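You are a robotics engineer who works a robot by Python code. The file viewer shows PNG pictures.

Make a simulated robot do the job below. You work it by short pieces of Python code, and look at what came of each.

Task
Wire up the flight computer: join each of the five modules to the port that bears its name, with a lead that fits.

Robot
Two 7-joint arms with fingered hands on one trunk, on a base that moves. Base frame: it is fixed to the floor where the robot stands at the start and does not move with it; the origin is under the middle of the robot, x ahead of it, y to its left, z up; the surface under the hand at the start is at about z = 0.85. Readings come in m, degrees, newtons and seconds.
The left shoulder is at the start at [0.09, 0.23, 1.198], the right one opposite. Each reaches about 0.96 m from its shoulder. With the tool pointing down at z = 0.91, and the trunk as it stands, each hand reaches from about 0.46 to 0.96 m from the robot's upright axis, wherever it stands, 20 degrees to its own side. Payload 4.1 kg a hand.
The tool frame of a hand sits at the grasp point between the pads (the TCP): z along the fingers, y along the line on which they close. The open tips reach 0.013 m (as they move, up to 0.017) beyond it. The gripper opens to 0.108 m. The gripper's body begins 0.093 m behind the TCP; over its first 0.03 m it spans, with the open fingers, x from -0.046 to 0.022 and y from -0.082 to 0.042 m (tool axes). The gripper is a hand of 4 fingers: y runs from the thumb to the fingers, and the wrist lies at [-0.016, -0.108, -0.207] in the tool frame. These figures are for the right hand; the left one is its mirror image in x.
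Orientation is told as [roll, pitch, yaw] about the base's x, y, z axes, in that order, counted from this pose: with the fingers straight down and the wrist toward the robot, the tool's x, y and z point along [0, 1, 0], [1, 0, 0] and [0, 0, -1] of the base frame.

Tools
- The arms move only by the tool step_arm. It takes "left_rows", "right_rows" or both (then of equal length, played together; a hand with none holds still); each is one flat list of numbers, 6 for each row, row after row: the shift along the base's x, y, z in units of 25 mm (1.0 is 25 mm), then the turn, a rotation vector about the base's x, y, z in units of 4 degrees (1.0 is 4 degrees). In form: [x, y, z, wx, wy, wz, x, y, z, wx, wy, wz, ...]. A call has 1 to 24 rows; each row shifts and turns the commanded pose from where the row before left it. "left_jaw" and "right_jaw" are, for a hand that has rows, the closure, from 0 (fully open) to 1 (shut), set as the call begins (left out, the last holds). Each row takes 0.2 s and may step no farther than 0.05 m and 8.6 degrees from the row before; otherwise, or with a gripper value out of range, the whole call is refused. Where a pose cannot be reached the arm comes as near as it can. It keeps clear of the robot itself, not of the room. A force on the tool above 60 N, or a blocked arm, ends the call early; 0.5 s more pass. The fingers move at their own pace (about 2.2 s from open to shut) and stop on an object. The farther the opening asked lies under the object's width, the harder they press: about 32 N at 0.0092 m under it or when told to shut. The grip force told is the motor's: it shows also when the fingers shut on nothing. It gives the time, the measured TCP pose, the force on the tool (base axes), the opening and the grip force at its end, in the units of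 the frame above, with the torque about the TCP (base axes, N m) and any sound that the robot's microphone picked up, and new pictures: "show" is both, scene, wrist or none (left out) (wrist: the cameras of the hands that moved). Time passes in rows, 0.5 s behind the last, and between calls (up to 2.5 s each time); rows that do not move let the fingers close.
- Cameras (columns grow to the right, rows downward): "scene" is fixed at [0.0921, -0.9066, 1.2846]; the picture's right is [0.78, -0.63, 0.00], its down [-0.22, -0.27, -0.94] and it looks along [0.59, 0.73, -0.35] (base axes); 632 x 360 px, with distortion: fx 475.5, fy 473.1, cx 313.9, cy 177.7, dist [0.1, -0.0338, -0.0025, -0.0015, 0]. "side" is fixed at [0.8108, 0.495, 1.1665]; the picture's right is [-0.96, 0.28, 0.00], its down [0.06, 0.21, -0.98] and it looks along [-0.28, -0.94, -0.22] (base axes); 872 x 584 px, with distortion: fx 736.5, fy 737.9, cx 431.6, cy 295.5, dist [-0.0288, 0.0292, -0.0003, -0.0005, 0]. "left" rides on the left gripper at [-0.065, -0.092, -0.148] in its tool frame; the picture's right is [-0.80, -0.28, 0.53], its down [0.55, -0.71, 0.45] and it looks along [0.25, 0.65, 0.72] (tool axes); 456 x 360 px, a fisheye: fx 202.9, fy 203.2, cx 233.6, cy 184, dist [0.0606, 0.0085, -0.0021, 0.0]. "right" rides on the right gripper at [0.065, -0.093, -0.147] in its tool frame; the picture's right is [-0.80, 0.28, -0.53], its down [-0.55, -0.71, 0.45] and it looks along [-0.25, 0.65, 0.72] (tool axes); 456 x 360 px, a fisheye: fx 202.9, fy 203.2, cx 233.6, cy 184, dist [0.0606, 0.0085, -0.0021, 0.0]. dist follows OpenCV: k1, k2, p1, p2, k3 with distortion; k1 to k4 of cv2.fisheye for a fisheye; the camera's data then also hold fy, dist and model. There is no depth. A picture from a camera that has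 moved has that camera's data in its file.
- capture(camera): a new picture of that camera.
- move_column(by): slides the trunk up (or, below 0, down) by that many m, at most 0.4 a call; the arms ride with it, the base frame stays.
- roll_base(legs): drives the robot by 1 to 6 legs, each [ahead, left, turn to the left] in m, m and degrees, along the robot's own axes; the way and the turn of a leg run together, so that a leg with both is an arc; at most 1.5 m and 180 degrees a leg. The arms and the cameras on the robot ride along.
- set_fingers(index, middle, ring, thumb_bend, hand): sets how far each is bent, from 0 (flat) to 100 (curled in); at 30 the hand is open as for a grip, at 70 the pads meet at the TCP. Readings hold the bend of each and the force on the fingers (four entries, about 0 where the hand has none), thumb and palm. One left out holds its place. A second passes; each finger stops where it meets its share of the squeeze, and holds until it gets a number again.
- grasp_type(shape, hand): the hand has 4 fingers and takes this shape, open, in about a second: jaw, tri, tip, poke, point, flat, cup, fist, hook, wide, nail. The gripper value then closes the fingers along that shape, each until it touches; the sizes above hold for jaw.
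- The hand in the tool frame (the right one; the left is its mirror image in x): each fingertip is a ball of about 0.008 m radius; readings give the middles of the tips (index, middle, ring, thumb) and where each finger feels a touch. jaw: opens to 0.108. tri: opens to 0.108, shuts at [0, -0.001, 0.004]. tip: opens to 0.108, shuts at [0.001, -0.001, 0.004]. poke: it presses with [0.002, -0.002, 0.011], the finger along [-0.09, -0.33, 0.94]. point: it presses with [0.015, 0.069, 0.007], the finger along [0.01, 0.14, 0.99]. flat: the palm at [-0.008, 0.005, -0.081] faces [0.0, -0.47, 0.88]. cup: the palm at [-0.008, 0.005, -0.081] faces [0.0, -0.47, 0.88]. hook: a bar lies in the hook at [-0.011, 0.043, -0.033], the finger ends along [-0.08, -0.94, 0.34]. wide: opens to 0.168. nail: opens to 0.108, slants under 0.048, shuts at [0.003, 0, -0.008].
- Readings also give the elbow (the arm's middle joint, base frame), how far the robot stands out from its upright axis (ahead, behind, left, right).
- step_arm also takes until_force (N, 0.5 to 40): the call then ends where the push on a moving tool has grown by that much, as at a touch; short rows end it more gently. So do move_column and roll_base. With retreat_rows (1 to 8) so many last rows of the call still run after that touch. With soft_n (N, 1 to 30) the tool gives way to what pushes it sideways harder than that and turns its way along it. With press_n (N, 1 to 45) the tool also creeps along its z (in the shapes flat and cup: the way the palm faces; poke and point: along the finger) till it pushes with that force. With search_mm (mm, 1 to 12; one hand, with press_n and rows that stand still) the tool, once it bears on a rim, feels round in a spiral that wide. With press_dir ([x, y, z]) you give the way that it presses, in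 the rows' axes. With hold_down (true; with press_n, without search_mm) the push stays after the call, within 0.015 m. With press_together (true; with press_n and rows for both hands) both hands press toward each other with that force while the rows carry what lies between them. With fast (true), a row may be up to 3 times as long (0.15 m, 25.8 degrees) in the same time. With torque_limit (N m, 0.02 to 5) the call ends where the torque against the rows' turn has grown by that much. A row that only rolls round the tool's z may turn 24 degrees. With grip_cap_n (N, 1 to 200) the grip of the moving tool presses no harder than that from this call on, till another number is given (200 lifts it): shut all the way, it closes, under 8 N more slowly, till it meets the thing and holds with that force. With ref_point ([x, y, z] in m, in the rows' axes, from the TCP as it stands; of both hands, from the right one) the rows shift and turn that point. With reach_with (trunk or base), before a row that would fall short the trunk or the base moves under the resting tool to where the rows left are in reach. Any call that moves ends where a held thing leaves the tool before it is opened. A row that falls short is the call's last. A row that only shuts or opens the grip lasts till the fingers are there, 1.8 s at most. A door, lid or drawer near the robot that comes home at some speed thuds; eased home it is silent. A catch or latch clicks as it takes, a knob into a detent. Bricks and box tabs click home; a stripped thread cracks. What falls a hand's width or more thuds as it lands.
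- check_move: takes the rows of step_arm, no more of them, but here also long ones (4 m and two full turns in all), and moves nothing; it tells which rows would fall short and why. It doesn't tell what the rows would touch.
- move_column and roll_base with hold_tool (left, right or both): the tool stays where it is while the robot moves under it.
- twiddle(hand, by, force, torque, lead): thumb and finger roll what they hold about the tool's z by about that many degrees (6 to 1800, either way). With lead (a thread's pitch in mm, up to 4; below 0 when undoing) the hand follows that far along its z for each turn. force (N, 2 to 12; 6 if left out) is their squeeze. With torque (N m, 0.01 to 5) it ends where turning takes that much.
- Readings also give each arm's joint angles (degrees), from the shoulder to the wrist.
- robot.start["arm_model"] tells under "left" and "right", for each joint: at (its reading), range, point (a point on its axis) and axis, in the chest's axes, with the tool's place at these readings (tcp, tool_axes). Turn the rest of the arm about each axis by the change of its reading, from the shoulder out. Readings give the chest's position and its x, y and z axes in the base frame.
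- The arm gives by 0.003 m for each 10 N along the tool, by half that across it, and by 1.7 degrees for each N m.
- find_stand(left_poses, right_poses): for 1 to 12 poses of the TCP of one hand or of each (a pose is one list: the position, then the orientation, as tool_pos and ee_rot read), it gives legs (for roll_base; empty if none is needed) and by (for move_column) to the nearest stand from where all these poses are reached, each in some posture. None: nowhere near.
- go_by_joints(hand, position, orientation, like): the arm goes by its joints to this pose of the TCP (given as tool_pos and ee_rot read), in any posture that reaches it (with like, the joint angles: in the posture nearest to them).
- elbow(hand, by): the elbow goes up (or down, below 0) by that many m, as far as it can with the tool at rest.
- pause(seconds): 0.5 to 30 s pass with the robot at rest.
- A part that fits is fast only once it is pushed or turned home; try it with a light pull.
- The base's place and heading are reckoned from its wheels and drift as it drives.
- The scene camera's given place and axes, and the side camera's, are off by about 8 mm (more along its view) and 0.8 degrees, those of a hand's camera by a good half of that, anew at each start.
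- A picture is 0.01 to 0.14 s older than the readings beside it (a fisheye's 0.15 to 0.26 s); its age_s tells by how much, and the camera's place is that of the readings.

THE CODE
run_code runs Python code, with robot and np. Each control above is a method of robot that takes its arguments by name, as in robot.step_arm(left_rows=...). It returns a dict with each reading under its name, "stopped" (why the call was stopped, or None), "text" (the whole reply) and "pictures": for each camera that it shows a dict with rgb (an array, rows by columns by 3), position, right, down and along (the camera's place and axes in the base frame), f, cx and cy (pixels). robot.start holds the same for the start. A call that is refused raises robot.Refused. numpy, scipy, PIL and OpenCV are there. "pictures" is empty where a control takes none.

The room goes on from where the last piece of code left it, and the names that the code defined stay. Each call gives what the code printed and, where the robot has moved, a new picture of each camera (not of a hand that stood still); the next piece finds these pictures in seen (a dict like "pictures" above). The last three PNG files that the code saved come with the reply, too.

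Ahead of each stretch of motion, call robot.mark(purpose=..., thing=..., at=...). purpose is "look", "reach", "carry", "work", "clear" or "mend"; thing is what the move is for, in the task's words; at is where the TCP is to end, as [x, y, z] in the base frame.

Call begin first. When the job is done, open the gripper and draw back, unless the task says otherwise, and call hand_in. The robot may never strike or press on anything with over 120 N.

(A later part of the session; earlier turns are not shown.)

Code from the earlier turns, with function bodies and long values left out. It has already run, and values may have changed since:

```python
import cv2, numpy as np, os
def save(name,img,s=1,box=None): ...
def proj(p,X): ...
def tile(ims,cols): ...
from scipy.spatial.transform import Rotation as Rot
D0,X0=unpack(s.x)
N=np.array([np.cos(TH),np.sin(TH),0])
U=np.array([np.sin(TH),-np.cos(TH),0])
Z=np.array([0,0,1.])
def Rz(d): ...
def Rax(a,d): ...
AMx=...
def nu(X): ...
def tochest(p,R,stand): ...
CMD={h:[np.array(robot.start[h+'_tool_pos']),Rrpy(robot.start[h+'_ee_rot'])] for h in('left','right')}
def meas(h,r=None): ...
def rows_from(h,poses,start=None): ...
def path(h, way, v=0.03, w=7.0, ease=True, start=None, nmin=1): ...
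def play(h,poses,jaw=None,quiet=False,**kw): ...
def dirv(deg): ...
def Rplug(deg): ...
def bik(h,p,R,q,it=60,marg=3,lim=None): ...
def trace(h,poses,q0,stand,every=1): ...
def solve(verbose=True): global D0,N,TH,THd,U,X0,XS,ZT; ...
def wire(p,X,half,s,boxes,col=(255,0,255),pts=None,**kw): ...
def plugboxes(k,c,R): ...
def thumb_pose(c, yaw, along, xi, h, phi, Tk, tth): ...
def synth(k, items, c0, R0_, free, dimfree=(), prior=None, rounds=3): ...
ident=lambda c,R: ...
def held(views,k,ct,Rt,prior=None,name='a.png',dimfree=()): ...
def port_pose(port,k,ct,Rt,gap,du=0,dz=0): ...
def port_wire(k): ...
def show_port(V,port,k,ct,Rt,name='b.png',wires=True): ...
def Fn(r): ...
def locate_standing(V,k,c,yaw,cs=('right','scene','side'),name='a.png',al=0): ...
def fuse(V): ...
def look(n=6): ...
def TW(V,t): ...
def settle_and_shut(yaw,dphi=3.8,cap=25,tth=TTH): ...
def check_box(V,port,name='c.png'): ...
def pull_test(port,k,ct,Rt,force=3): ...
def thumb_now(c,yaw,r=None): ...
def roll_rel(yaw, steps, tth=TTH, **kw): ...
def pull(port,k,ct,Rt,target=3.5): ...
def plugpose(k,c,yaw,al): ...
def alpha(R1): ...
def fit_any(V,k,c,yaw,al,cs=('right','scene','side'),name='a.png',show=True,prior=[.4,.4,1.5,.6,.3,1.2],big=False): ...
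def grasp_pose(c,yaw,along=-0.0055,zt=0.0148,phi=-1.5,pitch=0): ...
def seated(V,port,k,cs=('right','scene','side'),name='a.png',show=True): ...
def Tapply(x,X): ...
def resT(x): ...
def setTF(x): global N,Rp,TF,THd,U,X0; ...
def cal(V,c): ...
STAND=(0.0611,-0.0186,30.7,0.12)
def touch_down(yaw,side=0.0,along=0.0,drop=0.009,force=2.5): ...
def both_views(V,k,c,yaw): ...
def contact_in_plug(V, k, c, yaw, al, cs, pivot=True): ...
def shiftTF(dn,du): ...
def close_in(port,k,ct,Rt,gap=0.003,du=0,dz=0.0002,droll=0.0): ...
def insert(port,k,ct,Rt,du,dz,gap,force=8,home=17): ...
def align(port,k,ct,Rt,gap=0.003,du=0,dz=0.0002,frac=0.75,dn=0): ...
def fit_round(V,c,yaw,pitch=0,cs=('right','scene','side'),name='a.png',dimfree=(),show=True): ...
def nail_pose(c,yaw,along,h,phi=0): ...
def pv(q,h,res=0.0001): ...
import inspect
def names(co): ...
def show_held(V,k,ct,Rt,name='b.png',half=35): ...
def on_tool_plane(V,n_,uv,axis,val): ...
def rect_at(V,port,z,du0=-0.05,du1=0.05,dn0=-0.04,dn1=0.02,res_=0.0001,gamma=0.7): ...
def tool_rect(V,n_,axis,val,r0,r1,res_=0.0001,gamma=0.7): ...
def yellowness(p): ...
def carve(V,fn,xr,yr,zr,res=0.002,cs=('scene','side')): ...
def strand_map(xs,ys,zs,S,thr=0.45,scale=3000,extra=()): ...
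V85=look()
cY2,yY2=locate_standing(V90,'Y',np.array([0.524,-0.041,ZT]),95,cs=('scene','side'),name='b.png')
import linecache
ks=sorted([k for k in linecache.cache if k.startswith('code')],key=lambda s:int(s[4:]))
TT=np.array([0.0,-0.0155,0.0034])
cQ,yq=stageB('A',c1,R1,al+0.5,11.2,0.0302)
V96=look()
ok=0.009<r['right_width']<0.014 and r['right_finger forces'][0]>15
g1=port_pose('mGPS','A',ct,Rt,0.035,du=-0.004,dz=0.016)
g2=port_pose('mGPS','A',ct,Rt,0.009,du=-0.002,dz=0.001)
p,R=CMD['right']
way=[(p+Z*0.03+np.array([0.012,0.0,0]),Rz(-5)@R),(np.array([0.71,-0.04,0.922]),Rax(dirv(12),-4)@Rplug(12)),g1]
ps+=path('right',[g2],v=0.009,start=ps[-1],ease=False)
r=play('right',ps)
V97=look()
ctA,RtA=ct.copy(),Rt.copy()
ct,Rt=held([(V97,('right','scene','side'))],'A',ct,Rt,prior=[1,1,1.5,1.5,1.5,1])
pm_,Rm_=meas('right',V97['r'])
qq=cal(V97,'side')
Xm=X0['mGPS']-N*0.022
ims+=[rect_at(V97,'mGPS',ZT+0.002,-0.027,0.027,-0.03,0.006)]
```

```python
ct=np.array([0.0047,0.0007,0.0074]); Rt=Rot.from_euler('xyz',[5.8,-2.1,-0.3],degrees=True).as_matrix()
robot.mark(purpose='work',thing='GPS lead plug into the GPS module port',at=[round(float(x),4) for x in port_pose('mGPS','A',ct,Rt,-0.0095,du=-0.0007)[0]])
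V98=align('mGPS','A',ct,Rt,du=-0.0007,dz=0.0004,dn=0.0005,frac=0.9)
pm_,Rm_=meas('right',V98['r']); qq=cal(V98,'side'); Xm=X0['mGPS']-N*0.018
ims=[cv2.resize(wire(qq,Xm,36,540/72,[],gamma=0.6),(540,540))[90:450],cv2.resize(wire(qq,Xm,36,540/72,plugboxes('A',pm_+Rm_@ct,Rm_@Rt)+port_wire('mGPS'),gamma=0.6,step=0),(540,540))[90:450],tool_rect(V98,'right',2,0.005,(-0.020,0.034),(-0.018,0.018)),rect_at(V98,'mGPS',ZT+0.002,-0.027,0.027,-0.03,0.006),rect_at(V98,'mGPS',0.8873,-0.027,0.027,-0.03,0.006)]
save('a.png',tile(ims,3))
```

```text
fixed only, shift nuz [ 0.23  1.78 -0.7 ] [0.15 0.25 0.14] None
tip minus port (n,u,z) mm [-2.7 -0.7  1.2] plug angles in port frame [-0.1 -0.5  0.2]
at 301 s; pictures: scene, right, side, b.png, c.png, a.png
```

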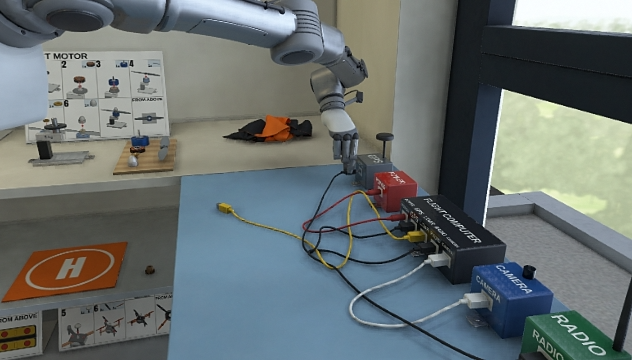

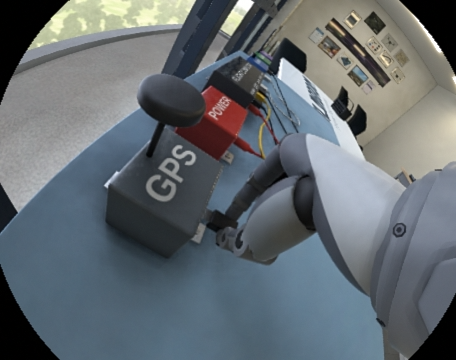

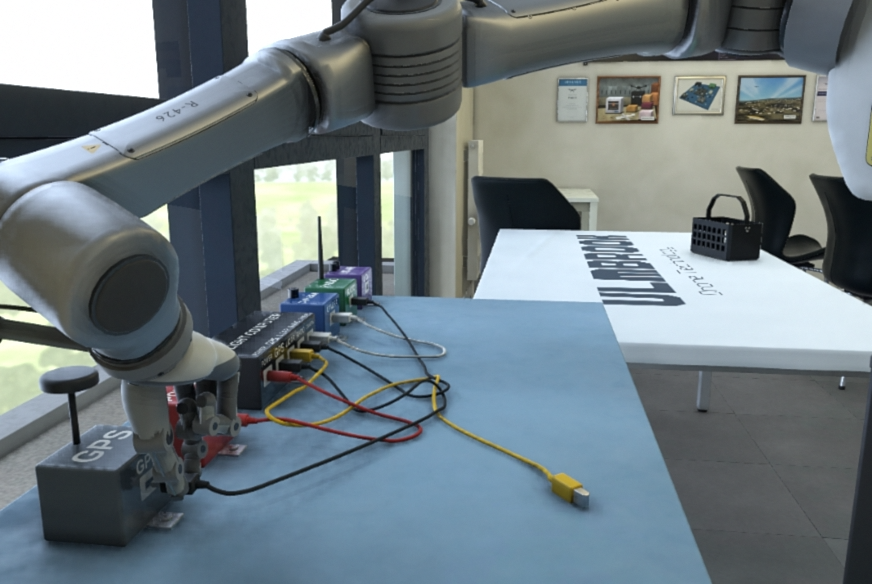

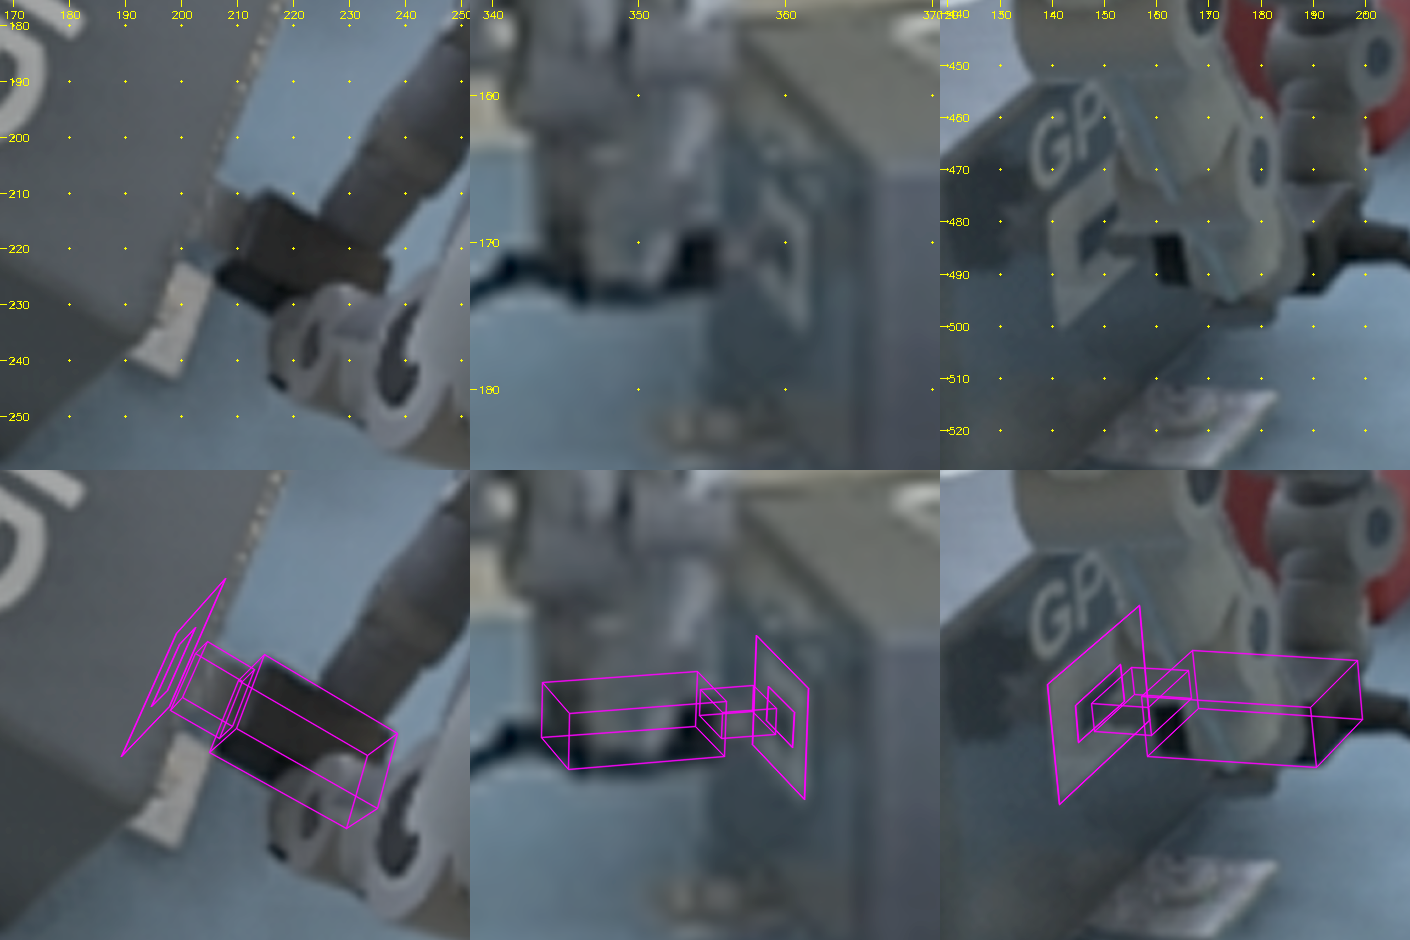

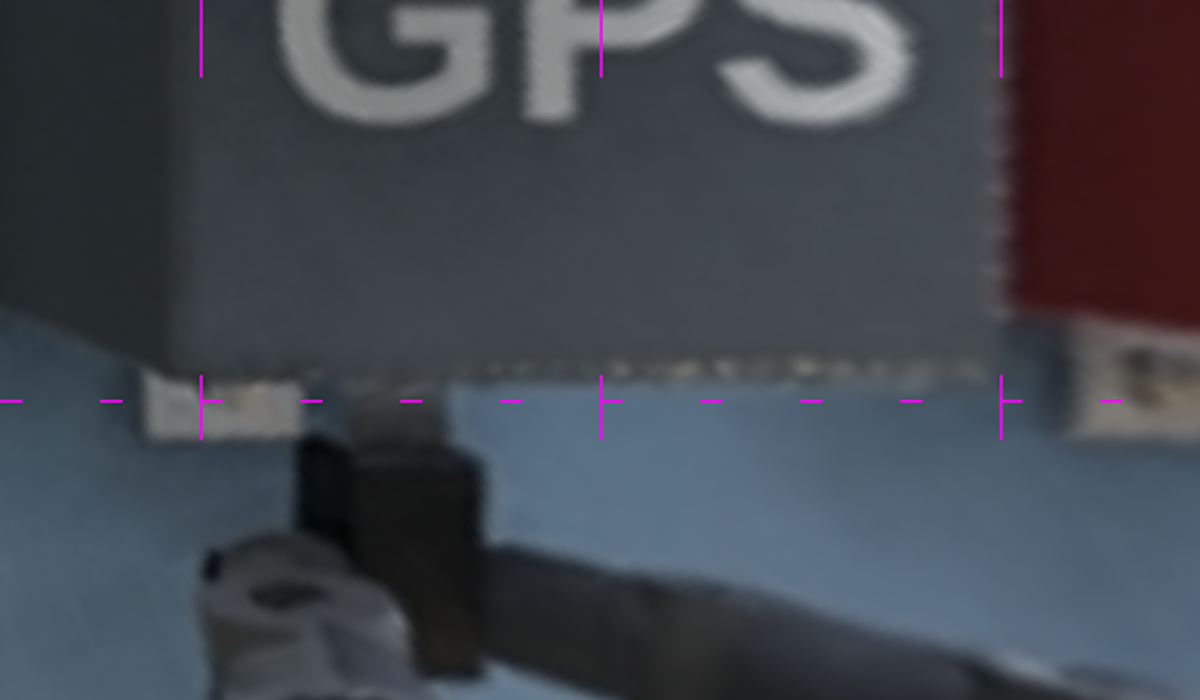

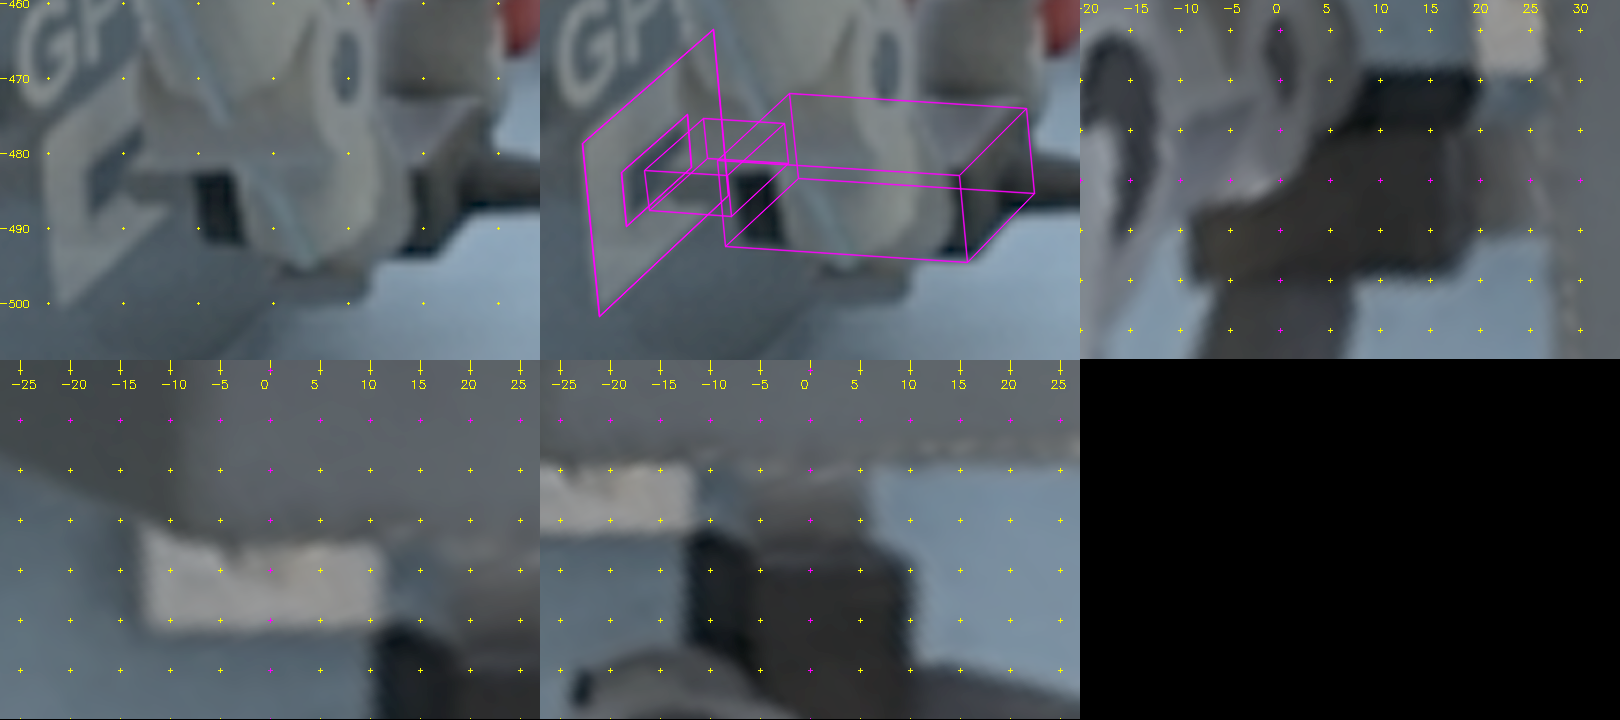

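```python
r=insert('mGPS','A',ct,Rt,-0.0002,-0.0005,0.003)
V99=look()
show_port(V99,'mGPS','A',ct,Rt)
```

```text
push: tip-port [ 5.1 -1.  -0.1] F [-2.8 -0.6 -0.1] [1.6, -5.9, -115.8] ['stopped in row 8 (right hand):']
home: tip-port [10.2 -1.9  1.2] F [-14.6   2.7  -0.5] [0.01, 0.06, -0.06] [1.3, -5.7, -115.6] 0.0124 ['heard: snap']
tip minus port (n,u,z) mm [10.8 -2.2  0.7] plug angles in port frame [ 0.1 -0.8  0.2]
at 305 s; pictures: scene, right, side, b.png
```

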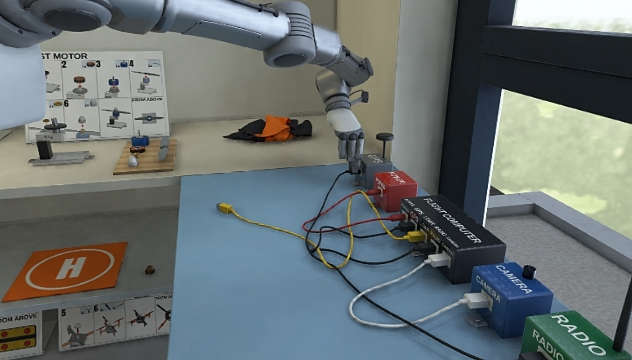

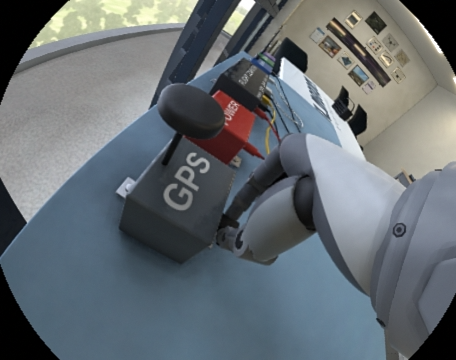

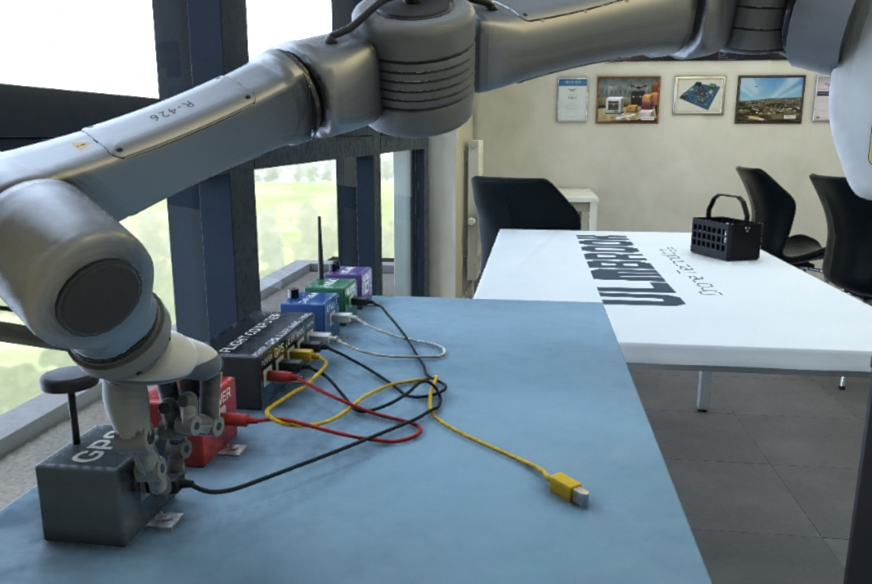

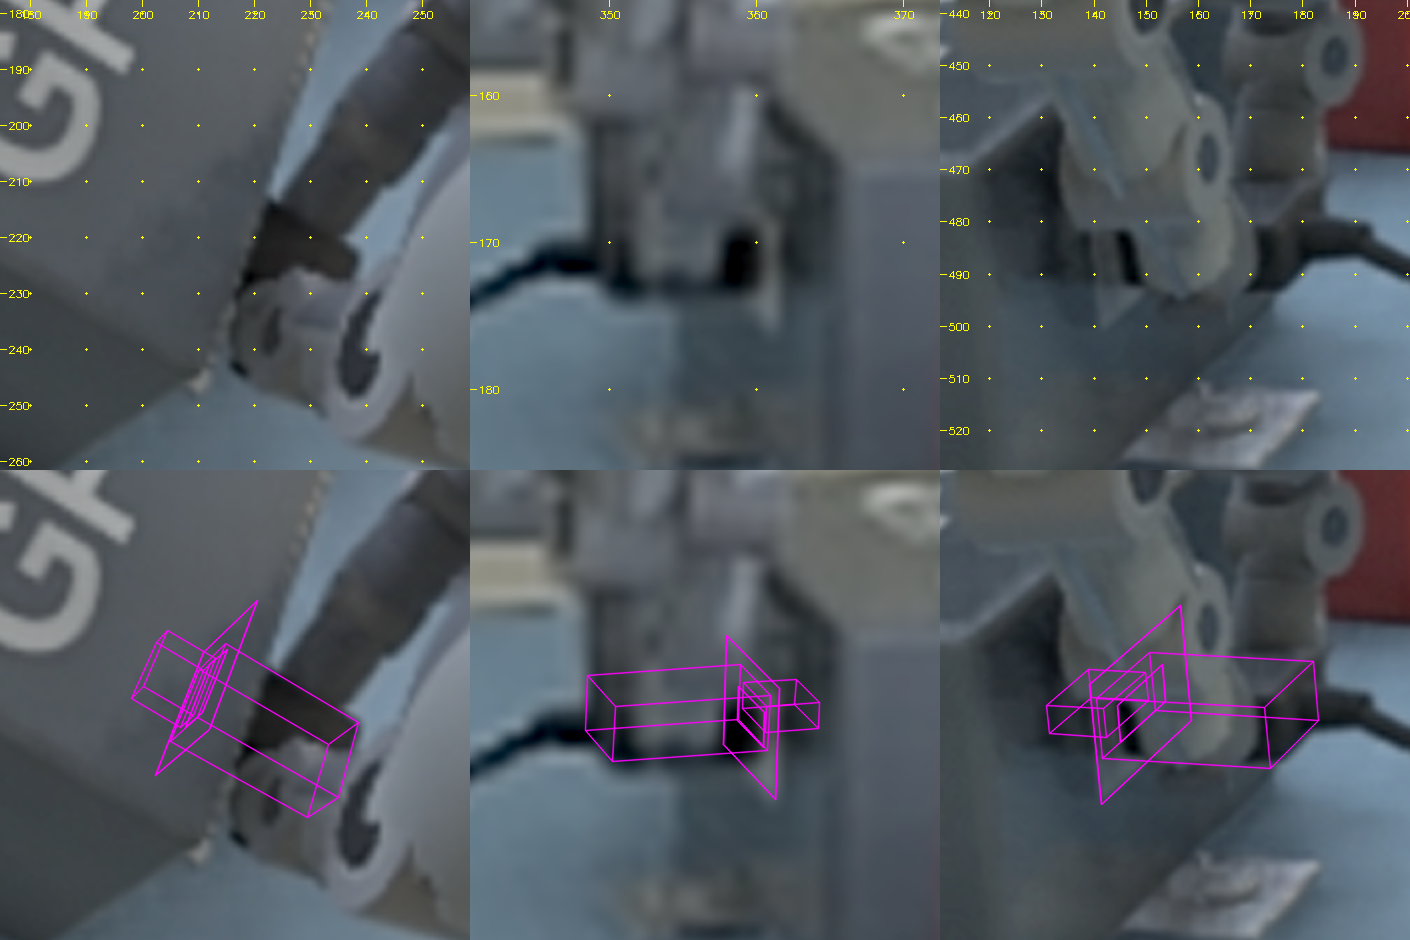

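```python
r=pull('mGPS','A',ct,Rt,target=3)
V100=look()
qq=cal(V100,'side'); ims=[wire(cal(V_,'side'),cY2,30,10,[],gamma=0.75) for V_ in (V96,V98,V100)]+[wire(cal(V_,'scene'),cY2,15,20,[],gamma=0.75) for V_ in (V96,V98,V100)]
save('c.png',tile(ims,3))
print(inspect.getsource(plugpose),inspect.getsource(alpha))
```

```text
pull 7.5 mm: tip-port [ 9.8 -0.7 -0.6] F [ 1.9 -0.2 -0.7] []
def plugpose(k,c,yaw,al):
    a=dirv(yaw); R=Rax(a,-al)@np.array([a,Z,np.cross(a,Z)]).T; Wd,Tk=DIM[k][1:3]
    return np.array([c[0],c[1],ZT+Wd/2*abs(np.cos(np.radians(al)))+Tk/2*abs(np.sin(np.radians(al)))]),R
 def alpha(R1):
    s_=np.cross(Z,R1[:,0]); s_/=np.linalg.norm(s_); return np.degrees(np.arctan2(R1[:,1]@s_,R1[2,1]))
at 307 s; pictures: scene, side, c.png
```

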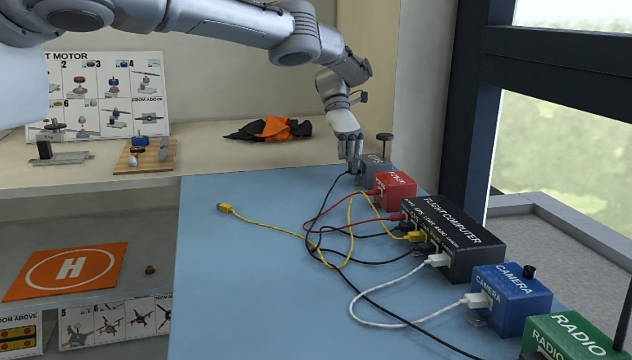

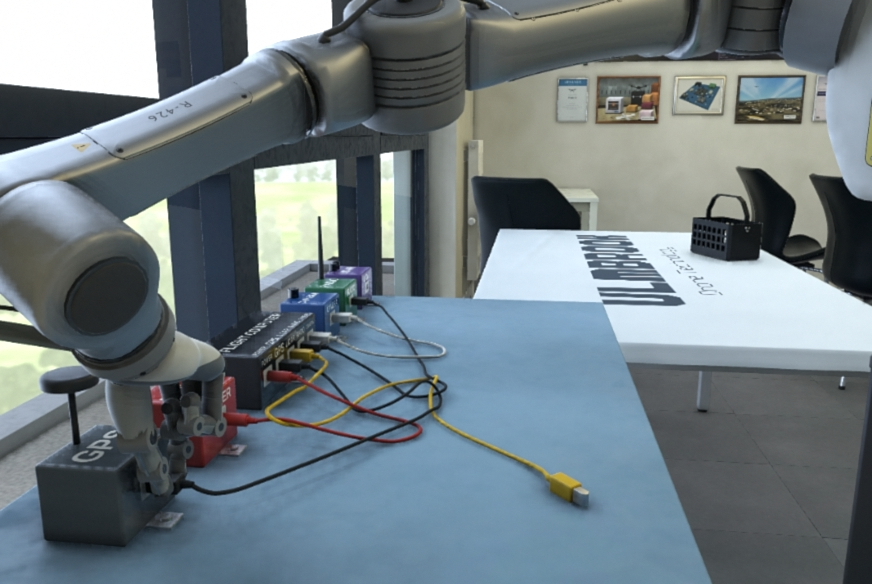

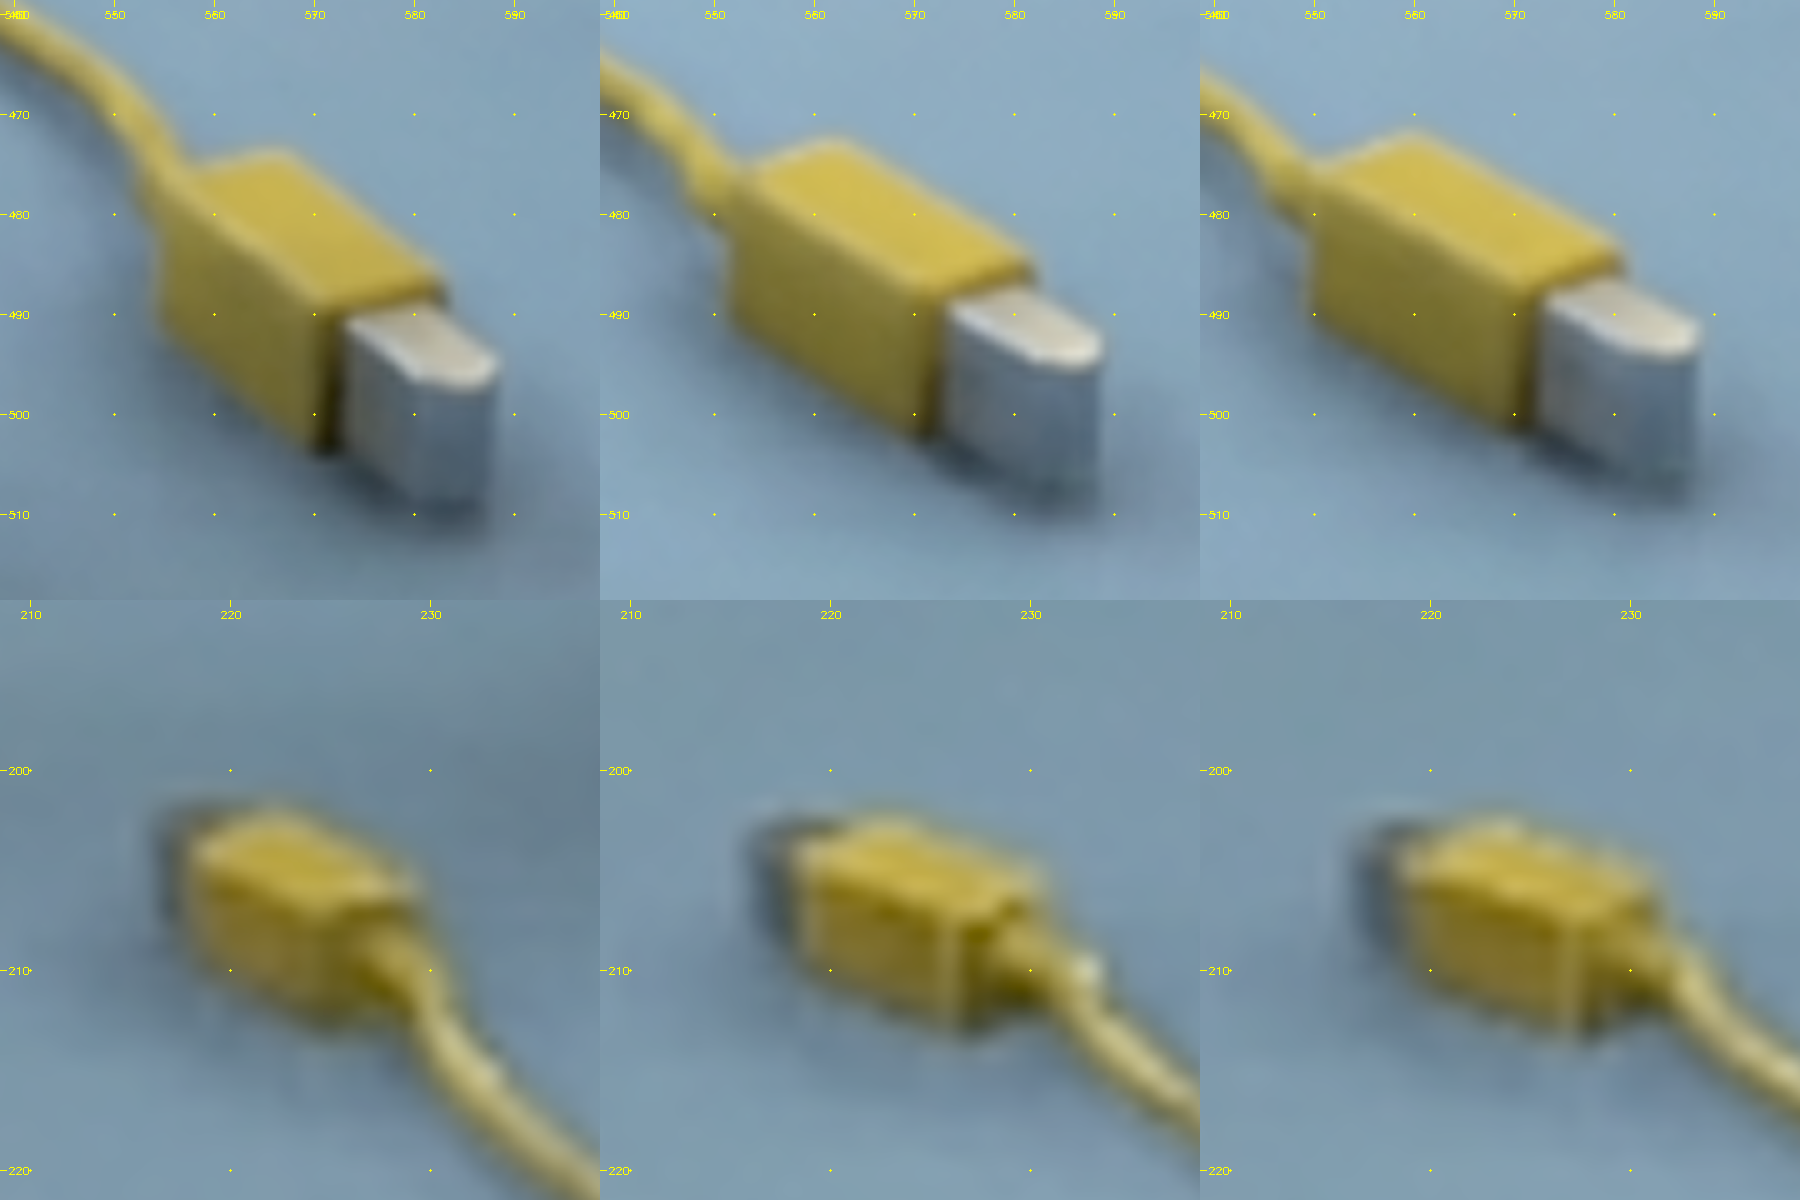

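```python
cY2,yY2=locate_standing(V100,'Y',np.array([0.526,-0.045,ZT]),104,cs=('scene','side'),name='b.png')
print(robot.start['arm_model']['right'])
print({k:V100['r'][k] for k in V100['r'] if 'chest' in k or 'column' in k or 'base' in k or 'stand' in k})
```

```text
plug [ 0.5259 -0.047   0.8579] yaw 104.6 [-0.07 -2.04  0.2 ] rms 0.84 | tips (along, toward thumb, height) mm [[-145.1, -297.5, 39.8], [-123.5, -314.3, 38.1]]
{'at': [-18.68, 79.55, 54.19, 130.28, 88.01, -90.99, 27.88], 'range': [[-66.0, 170.0], [-23.0, 147.0], [-147.0, 147.0], [2.0, 144.0], [-164.0, 164.0], [-115.0, 115.0], [-172.0, 172.0]], 'point': [[0.0663, -0.1632, 0.0009], [0.0593, -0.2364, 0.0021], [0.0423, -0.3486, -0.0159], [0.0273, -0.617, -0.0393], [0.1129, -0.5953, 0.0267], [0.2926, -0.5475, 0.1683], [0.3259, -0.5476, 0.1245]], 'axis': [[-0.001, -0.9547, 0.2975], [-0.9483, 0.0953, 0.3027], [-0.1481, -0.9765, -0.1564], [-0.6048, -0.0358, 0.7956], [0.6927, 0.4693, 0.5476], [0.3717, -0.883, 0.2866], [0.606, -0.0031, -0.7955]], 'slides': [False, False, False, False, False, False, False], 'tcp': [0.4019, -0.5321, -0.0382], 'tool_axes': [[0.0004, 1.0, -0.0036], [1.0, -0.0004, 0.0052], [0.0052, -0.0036, -1.0]]}
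{'stands out': [0.798, 0.289, 0.353, 0.505], 'chest position': [0.07, -0.0191, 1.2911], 'chest axes': [[0.8622, 0.5065, -0.0055], [-0.5065, 0.8622, 0.0017], [0.0056, 0.0013, 1.0]]}
at 307 s; pictures: b.png
```

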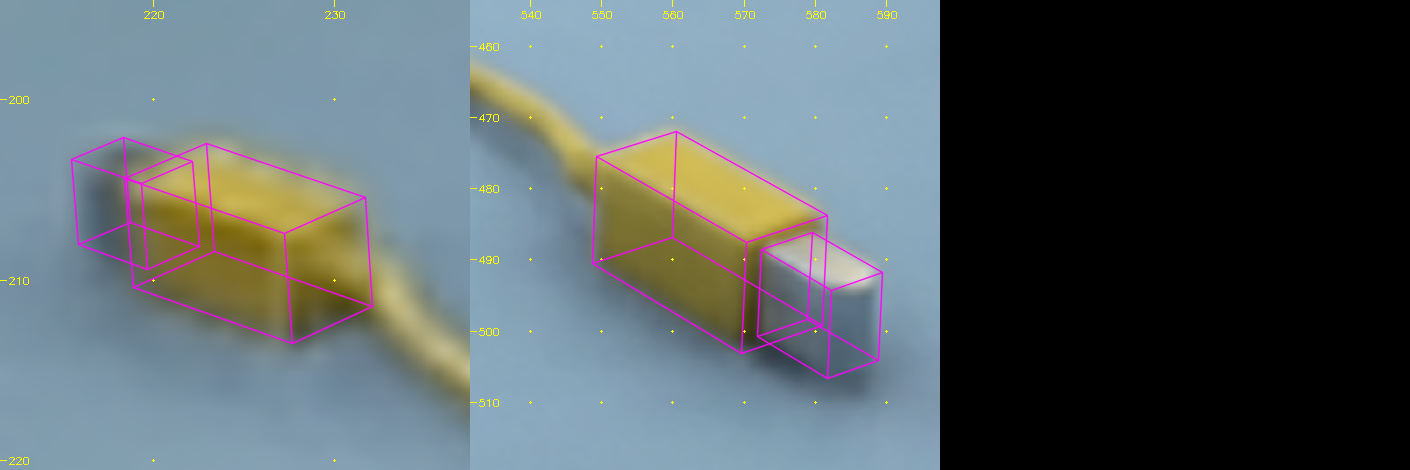

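```python
def y2_seq(c,yw):
    tgt=thumb_pose(c,yw,-0.0045,0.0028-0.0066,0.0146+0.0073+0.0045,14,0.0132,TT)
    s_=np.cross(Z,dirv(yw))
    roll=[thumb_pose(c,yw,-0.0045,xi,h,phi,0.0132,TT) for xi,h,phi in((-0.0038,0.022,14),(0.002,0.022,15),(0.0095,0.021,11),(0.015,0.016,8),(0.018,0.011,0),(0.0185,0.0083,-6),(0.0185,0.0083,-3.8))]
    return tgt,roll
tgt,roll=y2_seq(cY2,yY2)
p,R=CMD['right']; up=(p+Z*0.035-N*0.02,R)
way=[up,(np.array([0.72,-0.06,0.94]),Rax(dirv(20),4)@Rplug(20)),(np.array([0.60,-0.05,0.935]),Rax(dirv(70),10)@Rplug(70)),(tgt[0]+Z*0.025,tgt[1]),tgt]
ps=path('right',way,v=0.03,w=8,ease=False)
q_=trace('right',ps+roll,V100['r']['right_joint angles'],STAND,every=2)
def chk(poses):
    r_=robot.check_move(right_rows=rows_from('right',poses)); print(r_['text'][:1500])
chk(way+roll)
```

```text
0 [ 0.843 -0.092  0.918] [   2.   -6. -116.] [  74.   44. -101.   32.  -88.  103.  -32.] e0 m12 elbow [ 0.49 -0.42  1.25]
2 [ 0.806 -0.082  0.931] [   0.   -3. -103.] [  79.   52. -105.   57.  -88.   97.  -27.] e0 m18 elbow [ 0.47 -0.46  1.3 ]
4 [ 0.766 -0.072  0.935] [ -0.   0. -88.] [  82.   58. -106.   76.  -93.   91.  -27.] e0 m24 elbow [ 0.45 -0.48  1.33]
6 [ 0.726 -0.062  0.939] [ -0.   3. -72.] [  83.   63. -106.   92. -100.   86.  -29.] e0 m29 elbow [ 0.44 -0.5   1.34]
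8 [ 0.689 -0.057  0.939] [ -1.   6. -57.] [  83.   66. -105.  104. -108.   84.  -34.] e0 m31 elbow [ 0.42 -0.52  1.35]
10 [ 0.651 -0.054  0.937] [ -1.   7. -41.] [  82.   68. -104.  114. -115.   81.  -39.] e0 m30 elbow [ 0.41 -0.53  1.35]
12 [ 0.614 -0.051  0.936] [ -0.   9. -26.] [  80.   71. -102.  123. -122.   79.  -47.] e0 m21 elbow [ 0.4  -0.54  1.35]
14 [ 0.583 -0.049  0.925] [ -0.  11. -10.] [  76.   72. -100.  128. -128.   75.  -57.] e0 m16 elbow [ 0.38 -0.55  1.33]
16 [ 0.555 -0.049  0.91 ] [-0. 13.  6.] [  71.   74.  -97.  131. -134.   70.  -69.] e0 m13 elbow [ 0.37 -0.56  1.32]
18 [ 0.54  -0.048  0.877] [ 0. 14. 15.] [  64.   72.  -94.  130. -139.   67.  -77.] e0 m14 elbow [ 0.37 -0.57  1.28]
20 [ 0.534 -0.05   0.872] [ 0. 15. 15.] [  59.   72.  -89.  130. -139.   68.  -79.] e0 m14 elbow [ 0.36 -0.57  1.27]
22 [ 0.521 -0.053  0.868] [ 0.  8. 15.] [  53.   71.  -86.  136. -150.   77.  -74.] e0 m8 elbow [ 0.35 -0.57  1.24]
23 [ 0.518 -0.054  0.865] [ 0.  0. 15.] [  56.   67.  -93.  140. -161.   85.  -65.] e5 m3 elbow [ 0.37 -0.56  1.24]
24 [ 0.517 -0.054  0.864] [ 0. -6. 15.] [  90.   29. -144.  139. -161.   91.   -9.] e5 m3 elbow [ 0.53 -0.31  1.31]
25 [ 0.518 -0.054  0.863] [ 0. -4. 15.] [  91.   31. -144.  139. -161.   87.  -10.] e5 m3 elbow [ 0.53 -0.32  1.32]
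every row is in reach
right fingertips at the last pose, as now bent (base frame): [[0.53, -0.049, 0.861], [0.512, -0.065, 0.927], [0.514, -0.083, 0.934], [0.504, -0.057, 0.861]]
at 307 s; pictures: scene, side
```

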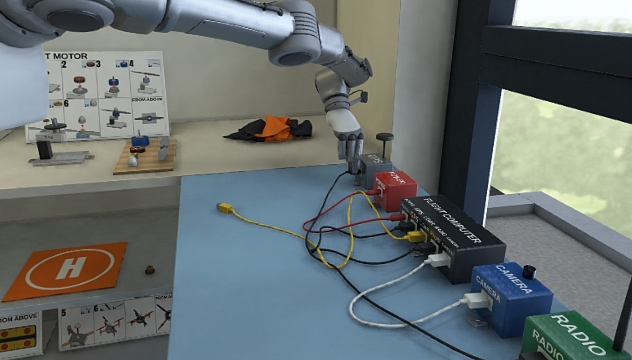

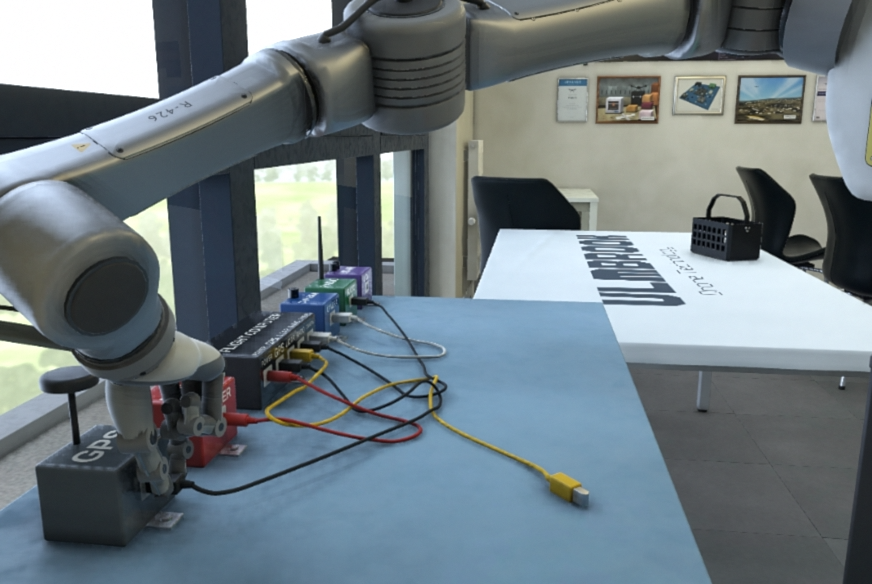

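```python
rs=np.random.default_rng(1)
def best_margin(p_,R_,stand,n=60):
    a,b=tochest(p_,R_,stand); q0=np.array([55,65,-85,125,-140,85,-55.])+rs.normal(0,18,(n,7)); q0=np.clip(q0,AMx['right']['rg'][:,0]+4,AMx['right']['rg'][:,1]-4)
    out=(-1,None)
    for mg_ in (0,3,6,9,12,15,18,22):
        q,e,mg,ps_=bik('right',np.repeat(a[None],n,0),np.repeat(b[None],n,0),q0,it=50,marg=mg_)
        okk=e<0.0008
        if not okk.any(): break
        i=np.argmax(np.where(okk,mg,-9)); out=(mg[i],q[i])
    return out
pe,Re=roll[5]
for dz in (-0.1,-0.05,0,0.05,0.1,0.15):
    st=STAND[:3]+(STAND[3]+dz,); m_,q_=best_margin(pe,Re,st); print('dz',dz,round(m_,1),None if q_ is None else np.round(q_))
s_=np.cross(Z,dirv(yY2))
for pt in (-15,-8,8,15):
    m_,q_=best_margin(pe,Rax(s_,pt)@Re,STAND); print('pitch',pt,round(m_,1),None if q_ is None else np.round(q_))
for dx,dy,dh in ((-0.06,0,0),(-0.12,0,0),(0,-0.08,0),(0,0.08,0),(0,0,12),(0,0,-12),(-0.06,-0.06,0)):
    st=(STAND[0]+dx,STAND[1]+dy,STAND[2]+dh,STAND[3]); m_,q_=best_margin(pe,Re,st); print('base',dx,dy,dh,round(m_,1),None if q_ is None else np.round(q_))
```

```text
dz -0.1 -1 None
dz -0.05 -1 None
dz 0 0.0 [  89.   33. -143.  140. -164.   91.  -13.]
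dz 0.05 -1 None
dz 0.1 -1 None
dz 0.15 -1 None
pitch -15 6.0 [ -27.   16.    9.  137. -158.   67. -158.]
pitch -8 -1 None
pitch 8 6.0 [  85.   38. -133.  138. -157.   94.  -28.]
pitch 15 9.2 [  87.   32. -133.  135. -148.   95.  -30.]
base -0.06 0 0 -1 None
base -0.12 0 0 2.1 [  26.   71.  -52.  127. -162.   72.  -94.]
base 0 -0.08 0 12.0 [  93.   26. -135.  132. -152.   85.  -15.]
base 0 0.08 0 0.0 [ -31.   24.   11.  142. -164.   71. -160.]
base 0 0 12 -1 None
base 0 0 -12 3.0 [  94.   28. -136.  134. -161.   83.  -23.]
base -0.06 -0.06 0 6.0 [  93.   38. -136.  129. -158.   77.  -24.]
at 307 s; pictures: none, as the robot has not moved
```

```python
import time
def best_margin2(p_,R_,stand,q00,n=24):
    a,b=tochest(p_,R_,stand); q0=np.array(q00,float)+rs.normal(0,14,(n,7)); q0=np.clip(q0,AMx['right']['rg'][:,0]+4,AMx['right']['rg'][:,1]-4)
    out=(-1,None); q=q0
    for mg_ in (0,4,8,12,16,20,24,28):
        q,e,mg,ps_=bik('right',np.repeat(a[None],n,0),np.repeat(b[None],n,0),q,it=36,marg=mg_)
        okk=e<0.0008
        if not okk.any(): break
        i=np.argmax(np.where(okk,mg,-9)); out=(mg[i],q[i])
    return out
ctx=np.array([0.0055,0,0.0068]); Rtx=Rot.from_euler('xyz',[4,0,0],degrees=True).as_matrix()
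gL=port_pose('mLID','Y',ctx,Rtx,-0.012)
t0=time.time()
for su in (0,0.08,0.14,0.2,0.28):
    for dh in (-20,-8,0,10):
        st=(STAND[0]+U[0]*su,STAND[1]+U[1]*su,STAND[2]+dh,STAND[3])
        m1,q1=best_margin2(pe,Re,st,[70,50,-105,125,-145,90,-35]); m2,q2=best_margin2(*gL,st,[20,70,-60,50,-100,95,0])
        print(su,dh,'roll end',round(m1),None if q1 is None else np.round(q1),'| mLID',round(m2),None if q2 is None else np.round(q2))
print(time.time()-t0)
print(robot.start.get('stands out'))
```

```text
0 -20 roll end 4 [  92.   29. -126.  129. -160.   79.  -38.] | mLID 53 [  31.   93.  -78.   56. -101.   62.  -69.]
0 -8 roll end 0 [  85.   40. -128.  137. -164.   87.  -34.] | mLID 47 [ -3. 100. -66.  56. -84.  49. -71.]
0 0 roll end 0 [  89.   33. -143.  140. -164.   91.  -13.] | mLID 46 [-15. 101. -77.  55. -61.  36. -78.]
0 10 roll end -1 None | mLID 37 [ -29.   98.  -89.   56.  -21.   24. -100.]
0.08 -20 roll end 12 [  92.   26. -118.  118. -152.   73.  -47.] | mLID 45 [  40.   92.  -81.   65. -106.   70.  -59.]
0.08 -8 roll end 8 [  84.   40. -117.  126. -156.   82.  -45.] | mLID 46 [  4. 101. -63.  67. -95.  58. -58.]
0.08 0 roll end 8 [  91.   37. -131.  131. -156.   82.  -26.] | mLID 42 [ -9. 105. -71.  66. -78.  44. -61.]
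0.08 10 roll end 4 [  85.   47. -133.  136. -160.   88.  -22.] | mLID 43 [-20. 104. -86.  66. -48.  28. -75.]
0.14 -20 roll end 20 [ 101.   15. -125.  107. -144.   63.  -40.] | mLID 40 [  47.   90.  -85.   70. -108.   75.  -52.]
0.14 -8 roll end 16 [  94.   29. -124.  116. -148.   72.  -38.] | mLID 46 [  11.  101.  -63.   73. -100.   66.  -51.]
0.14 0 roll end 12 [  85.   42. -118.  123. -152.   79.  -42.] | mLID 41 [ -4. 106. -66.  72. -87.  52. -52.]
0.14 10 roll end 8 [  78.   54. -116.  129. -156.   85.  -41.] | mLID 40 [-15. 107. -81.  72. -64.  35. -61.]
0.2 -20 roll end 24 [  95.   15. -116.   97. -140.   62.  -55.] | mLID 36 [  54.   86.  -90.   73. -108.   79.  -47.]
0.2 -8 roll end 20 [  91.   29. -116.  107. -144.   69.  -50.] | mLID 44 [  27.   99.  -74.   77. -102.   71.  -46.]
0.2 0 roll end 20 [  95.   31. -126.  112. -144.   69.  -37.] | mLID 42 [ -0. 105. -61.  77. -94.  61. -46.]
0.2 10 roll end 16 [  89.   44. -126.  120. -148.   75.  -34.] | mLID 38 [-11. 109. -76.  77. -75.  43. -50.]
0.28 -20 roll end 29 [  91.   10. -109.   80. -135.   59.  -69.] | mLID 31 [  62.   80.  -96.   74. -106.   84.  -40.]
0.28 -8 roll end 28 [  93.   22. -116.   91. -136.   62.  -57.] | mLID 36 [  41.   94.  -82.   80. -104.   79.  -39.]
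0.28 0 roll end 24 [  88.   32. -113.   98. -140.   67.  -55.] | mLID 44 [ 19. 102. -71.  81. -98.  71. -39.]
0.28 10 roll end 20 [  82.   46. -110.  107. -144.   73.  -52.] | mLID 38 [ -6. 109. -67.  81. -85.  55. -40.]
21.648434162139893
[0.755, 0.289, 0.353, 0.692]
at 307 s; pictures: none, as the robot has not moved
```

```python
rl=robot.capture(camera='left'); pl=rl['pictures']['left']
def foot(pic,ctr,rad=0.33,col=(255,0,255)):
    im=np.ascontiguousarray(pic['rgb']).copy()
    for z_ in (0,0.3):
        t=np.linspace(0,2*np.pi,90); P=np.c_[ctr[0]+rad*np.cos(t),ctr[1]+rad*np.sin(t),np.full(90,z_)]
        ok_=(P-pic['position'])@pic['along']>0.05; uv=proj(pic,P)
        for (u_,v_),k_ in zip(uv,ok_):
            if k_ and abs(u_)<2000 and abs(v_)<2000: cv2.circle(im,(int(u_),int(v_)),1,col if z_==0 else (255,255,0),-1)
    return cv2.resize(im,None,fx=900/im.shape[1],fy=900/im.shape[1])
ctr=np.array(STAND[:2])+U[:2]*0.18
ims=[foot(pl,ctr),foot(cal(V85,'right'),ctr)]
save('a.png',tile(ims,2))
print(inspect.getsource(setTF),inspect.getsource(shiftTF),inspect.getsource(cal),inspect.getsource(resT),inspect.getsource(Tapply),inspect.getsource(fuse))
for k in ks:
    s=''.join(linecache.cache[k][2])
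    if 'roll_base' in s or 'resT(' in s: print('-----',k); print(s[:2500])
```

```text
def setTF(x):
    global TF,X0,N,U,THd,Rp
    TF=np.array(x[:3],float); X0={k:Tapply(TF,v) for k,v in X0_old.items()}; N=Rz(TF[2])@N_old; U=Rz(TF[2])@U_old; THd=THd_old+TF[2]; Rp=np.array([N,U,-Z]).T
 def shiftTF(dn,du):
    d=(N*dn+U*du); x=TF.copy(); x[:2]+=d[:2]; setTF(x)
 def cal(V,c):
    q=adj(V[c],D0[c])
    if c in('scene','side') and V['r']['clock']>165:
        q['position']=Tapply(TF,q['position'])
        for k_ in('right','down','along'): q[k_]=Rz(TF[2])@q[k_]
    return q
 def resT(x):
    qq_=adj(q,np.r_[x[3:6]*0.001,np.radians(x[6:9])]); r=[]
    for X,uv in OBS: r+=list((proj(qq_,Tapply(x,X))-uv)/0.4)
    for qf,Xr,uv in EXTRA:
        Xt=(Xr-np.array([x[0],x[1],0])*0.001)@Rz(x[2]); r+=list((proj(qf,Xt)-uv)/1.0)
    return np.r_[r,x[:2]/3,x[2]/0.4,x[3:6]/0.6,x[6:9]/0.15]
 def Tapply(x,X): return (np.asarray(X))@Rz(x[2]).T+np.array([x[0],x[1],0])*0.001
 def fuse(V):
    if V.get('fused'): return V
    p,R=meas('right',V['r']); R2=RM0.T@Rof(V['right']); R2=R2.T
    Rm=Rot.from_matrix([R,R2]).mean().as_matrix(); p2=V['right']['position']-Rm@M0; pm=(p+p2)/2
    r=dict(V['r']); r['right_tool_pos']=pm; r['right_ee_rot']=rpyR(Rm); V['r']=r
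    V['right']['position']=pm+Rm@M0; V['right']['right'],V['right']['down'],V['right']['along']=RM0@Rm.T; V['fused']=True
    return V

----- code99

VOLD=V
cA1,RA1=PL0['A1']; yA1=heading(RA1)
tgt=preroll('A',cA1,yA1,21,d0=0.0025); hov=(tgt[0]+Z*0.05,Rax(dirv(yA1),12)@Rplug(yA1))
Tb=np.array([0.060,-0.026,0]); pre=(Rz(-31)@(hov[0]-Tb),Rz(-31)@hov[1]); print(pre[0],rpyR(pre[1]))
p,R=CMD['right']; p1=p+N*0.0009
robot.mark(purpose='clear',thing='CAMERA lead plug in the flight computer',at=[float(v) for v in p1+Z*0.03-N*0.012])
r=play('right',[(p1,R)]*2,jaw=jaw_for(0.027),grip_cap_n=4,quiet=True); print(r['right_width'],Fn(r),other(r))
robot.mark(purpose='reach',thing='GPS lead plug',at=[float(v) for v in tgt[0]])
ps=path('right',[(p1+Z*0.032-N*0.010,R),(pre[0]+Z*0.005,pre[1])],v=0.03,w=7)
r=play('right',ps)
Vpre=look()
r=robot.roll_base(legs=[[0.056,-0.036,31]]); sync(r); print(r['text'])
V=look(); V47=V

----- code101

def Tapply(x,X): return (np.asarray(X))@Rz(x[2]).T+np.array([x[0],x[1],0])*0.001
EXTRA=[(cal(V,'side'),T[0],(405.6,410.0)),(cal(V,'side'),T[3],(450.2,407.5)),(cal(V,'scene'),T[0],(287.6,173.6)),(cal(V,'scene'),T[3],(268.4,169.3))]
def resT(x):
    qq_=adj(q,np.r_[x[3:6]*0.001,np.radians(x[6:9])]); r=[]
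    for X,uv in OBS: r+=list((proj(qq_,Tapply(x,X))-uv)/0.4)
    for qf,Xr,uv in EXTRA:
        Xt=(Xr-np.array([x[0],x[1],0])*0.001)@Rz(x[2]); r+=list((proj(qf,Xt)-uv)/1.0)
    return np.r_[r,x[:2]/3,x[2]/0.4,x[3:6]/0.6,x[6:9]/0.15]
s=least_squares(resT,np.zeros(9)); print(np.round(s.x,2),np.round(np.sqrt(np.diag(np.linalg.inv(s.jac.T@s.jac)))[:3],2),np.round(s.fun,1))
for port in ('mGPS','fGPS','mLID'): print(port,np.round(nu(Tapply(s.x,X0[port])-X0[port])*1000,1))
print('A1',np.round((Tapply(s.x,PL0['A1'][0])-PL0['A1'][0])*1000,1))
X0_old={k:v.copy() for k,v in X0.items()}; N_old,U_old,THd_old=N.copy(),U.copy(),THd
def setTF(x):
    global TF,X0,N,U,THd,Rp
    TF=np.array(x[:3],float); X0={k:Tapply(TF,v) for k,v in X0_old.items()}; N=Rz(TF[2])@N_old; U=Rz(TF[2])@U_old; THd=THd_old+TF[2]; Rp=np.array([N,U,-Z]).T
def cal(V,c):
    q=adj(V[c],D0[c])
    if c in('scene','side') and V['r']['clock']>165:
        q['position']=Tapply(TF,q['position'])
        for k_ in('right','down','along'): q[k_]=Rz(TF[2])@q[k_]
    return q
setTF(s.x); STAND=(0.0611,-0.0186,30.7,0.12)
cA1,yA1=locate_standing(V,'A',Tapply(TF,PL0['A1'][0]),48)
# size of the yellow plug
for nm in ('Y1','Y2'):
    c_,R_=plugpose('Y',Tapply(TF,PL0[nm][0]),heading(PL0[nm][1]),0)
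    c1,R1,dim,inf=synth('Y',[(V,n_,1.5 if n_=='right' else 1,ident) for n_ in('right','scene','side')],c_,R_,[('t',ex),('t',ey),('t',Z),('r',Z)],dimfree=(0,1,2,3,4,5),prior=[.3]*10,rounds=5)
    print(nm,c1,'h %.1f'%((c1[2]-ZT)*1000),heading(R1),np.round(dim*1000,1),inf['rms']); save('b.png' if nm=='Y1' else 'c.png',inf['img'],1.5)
at 307 s; pictures: a.png
```

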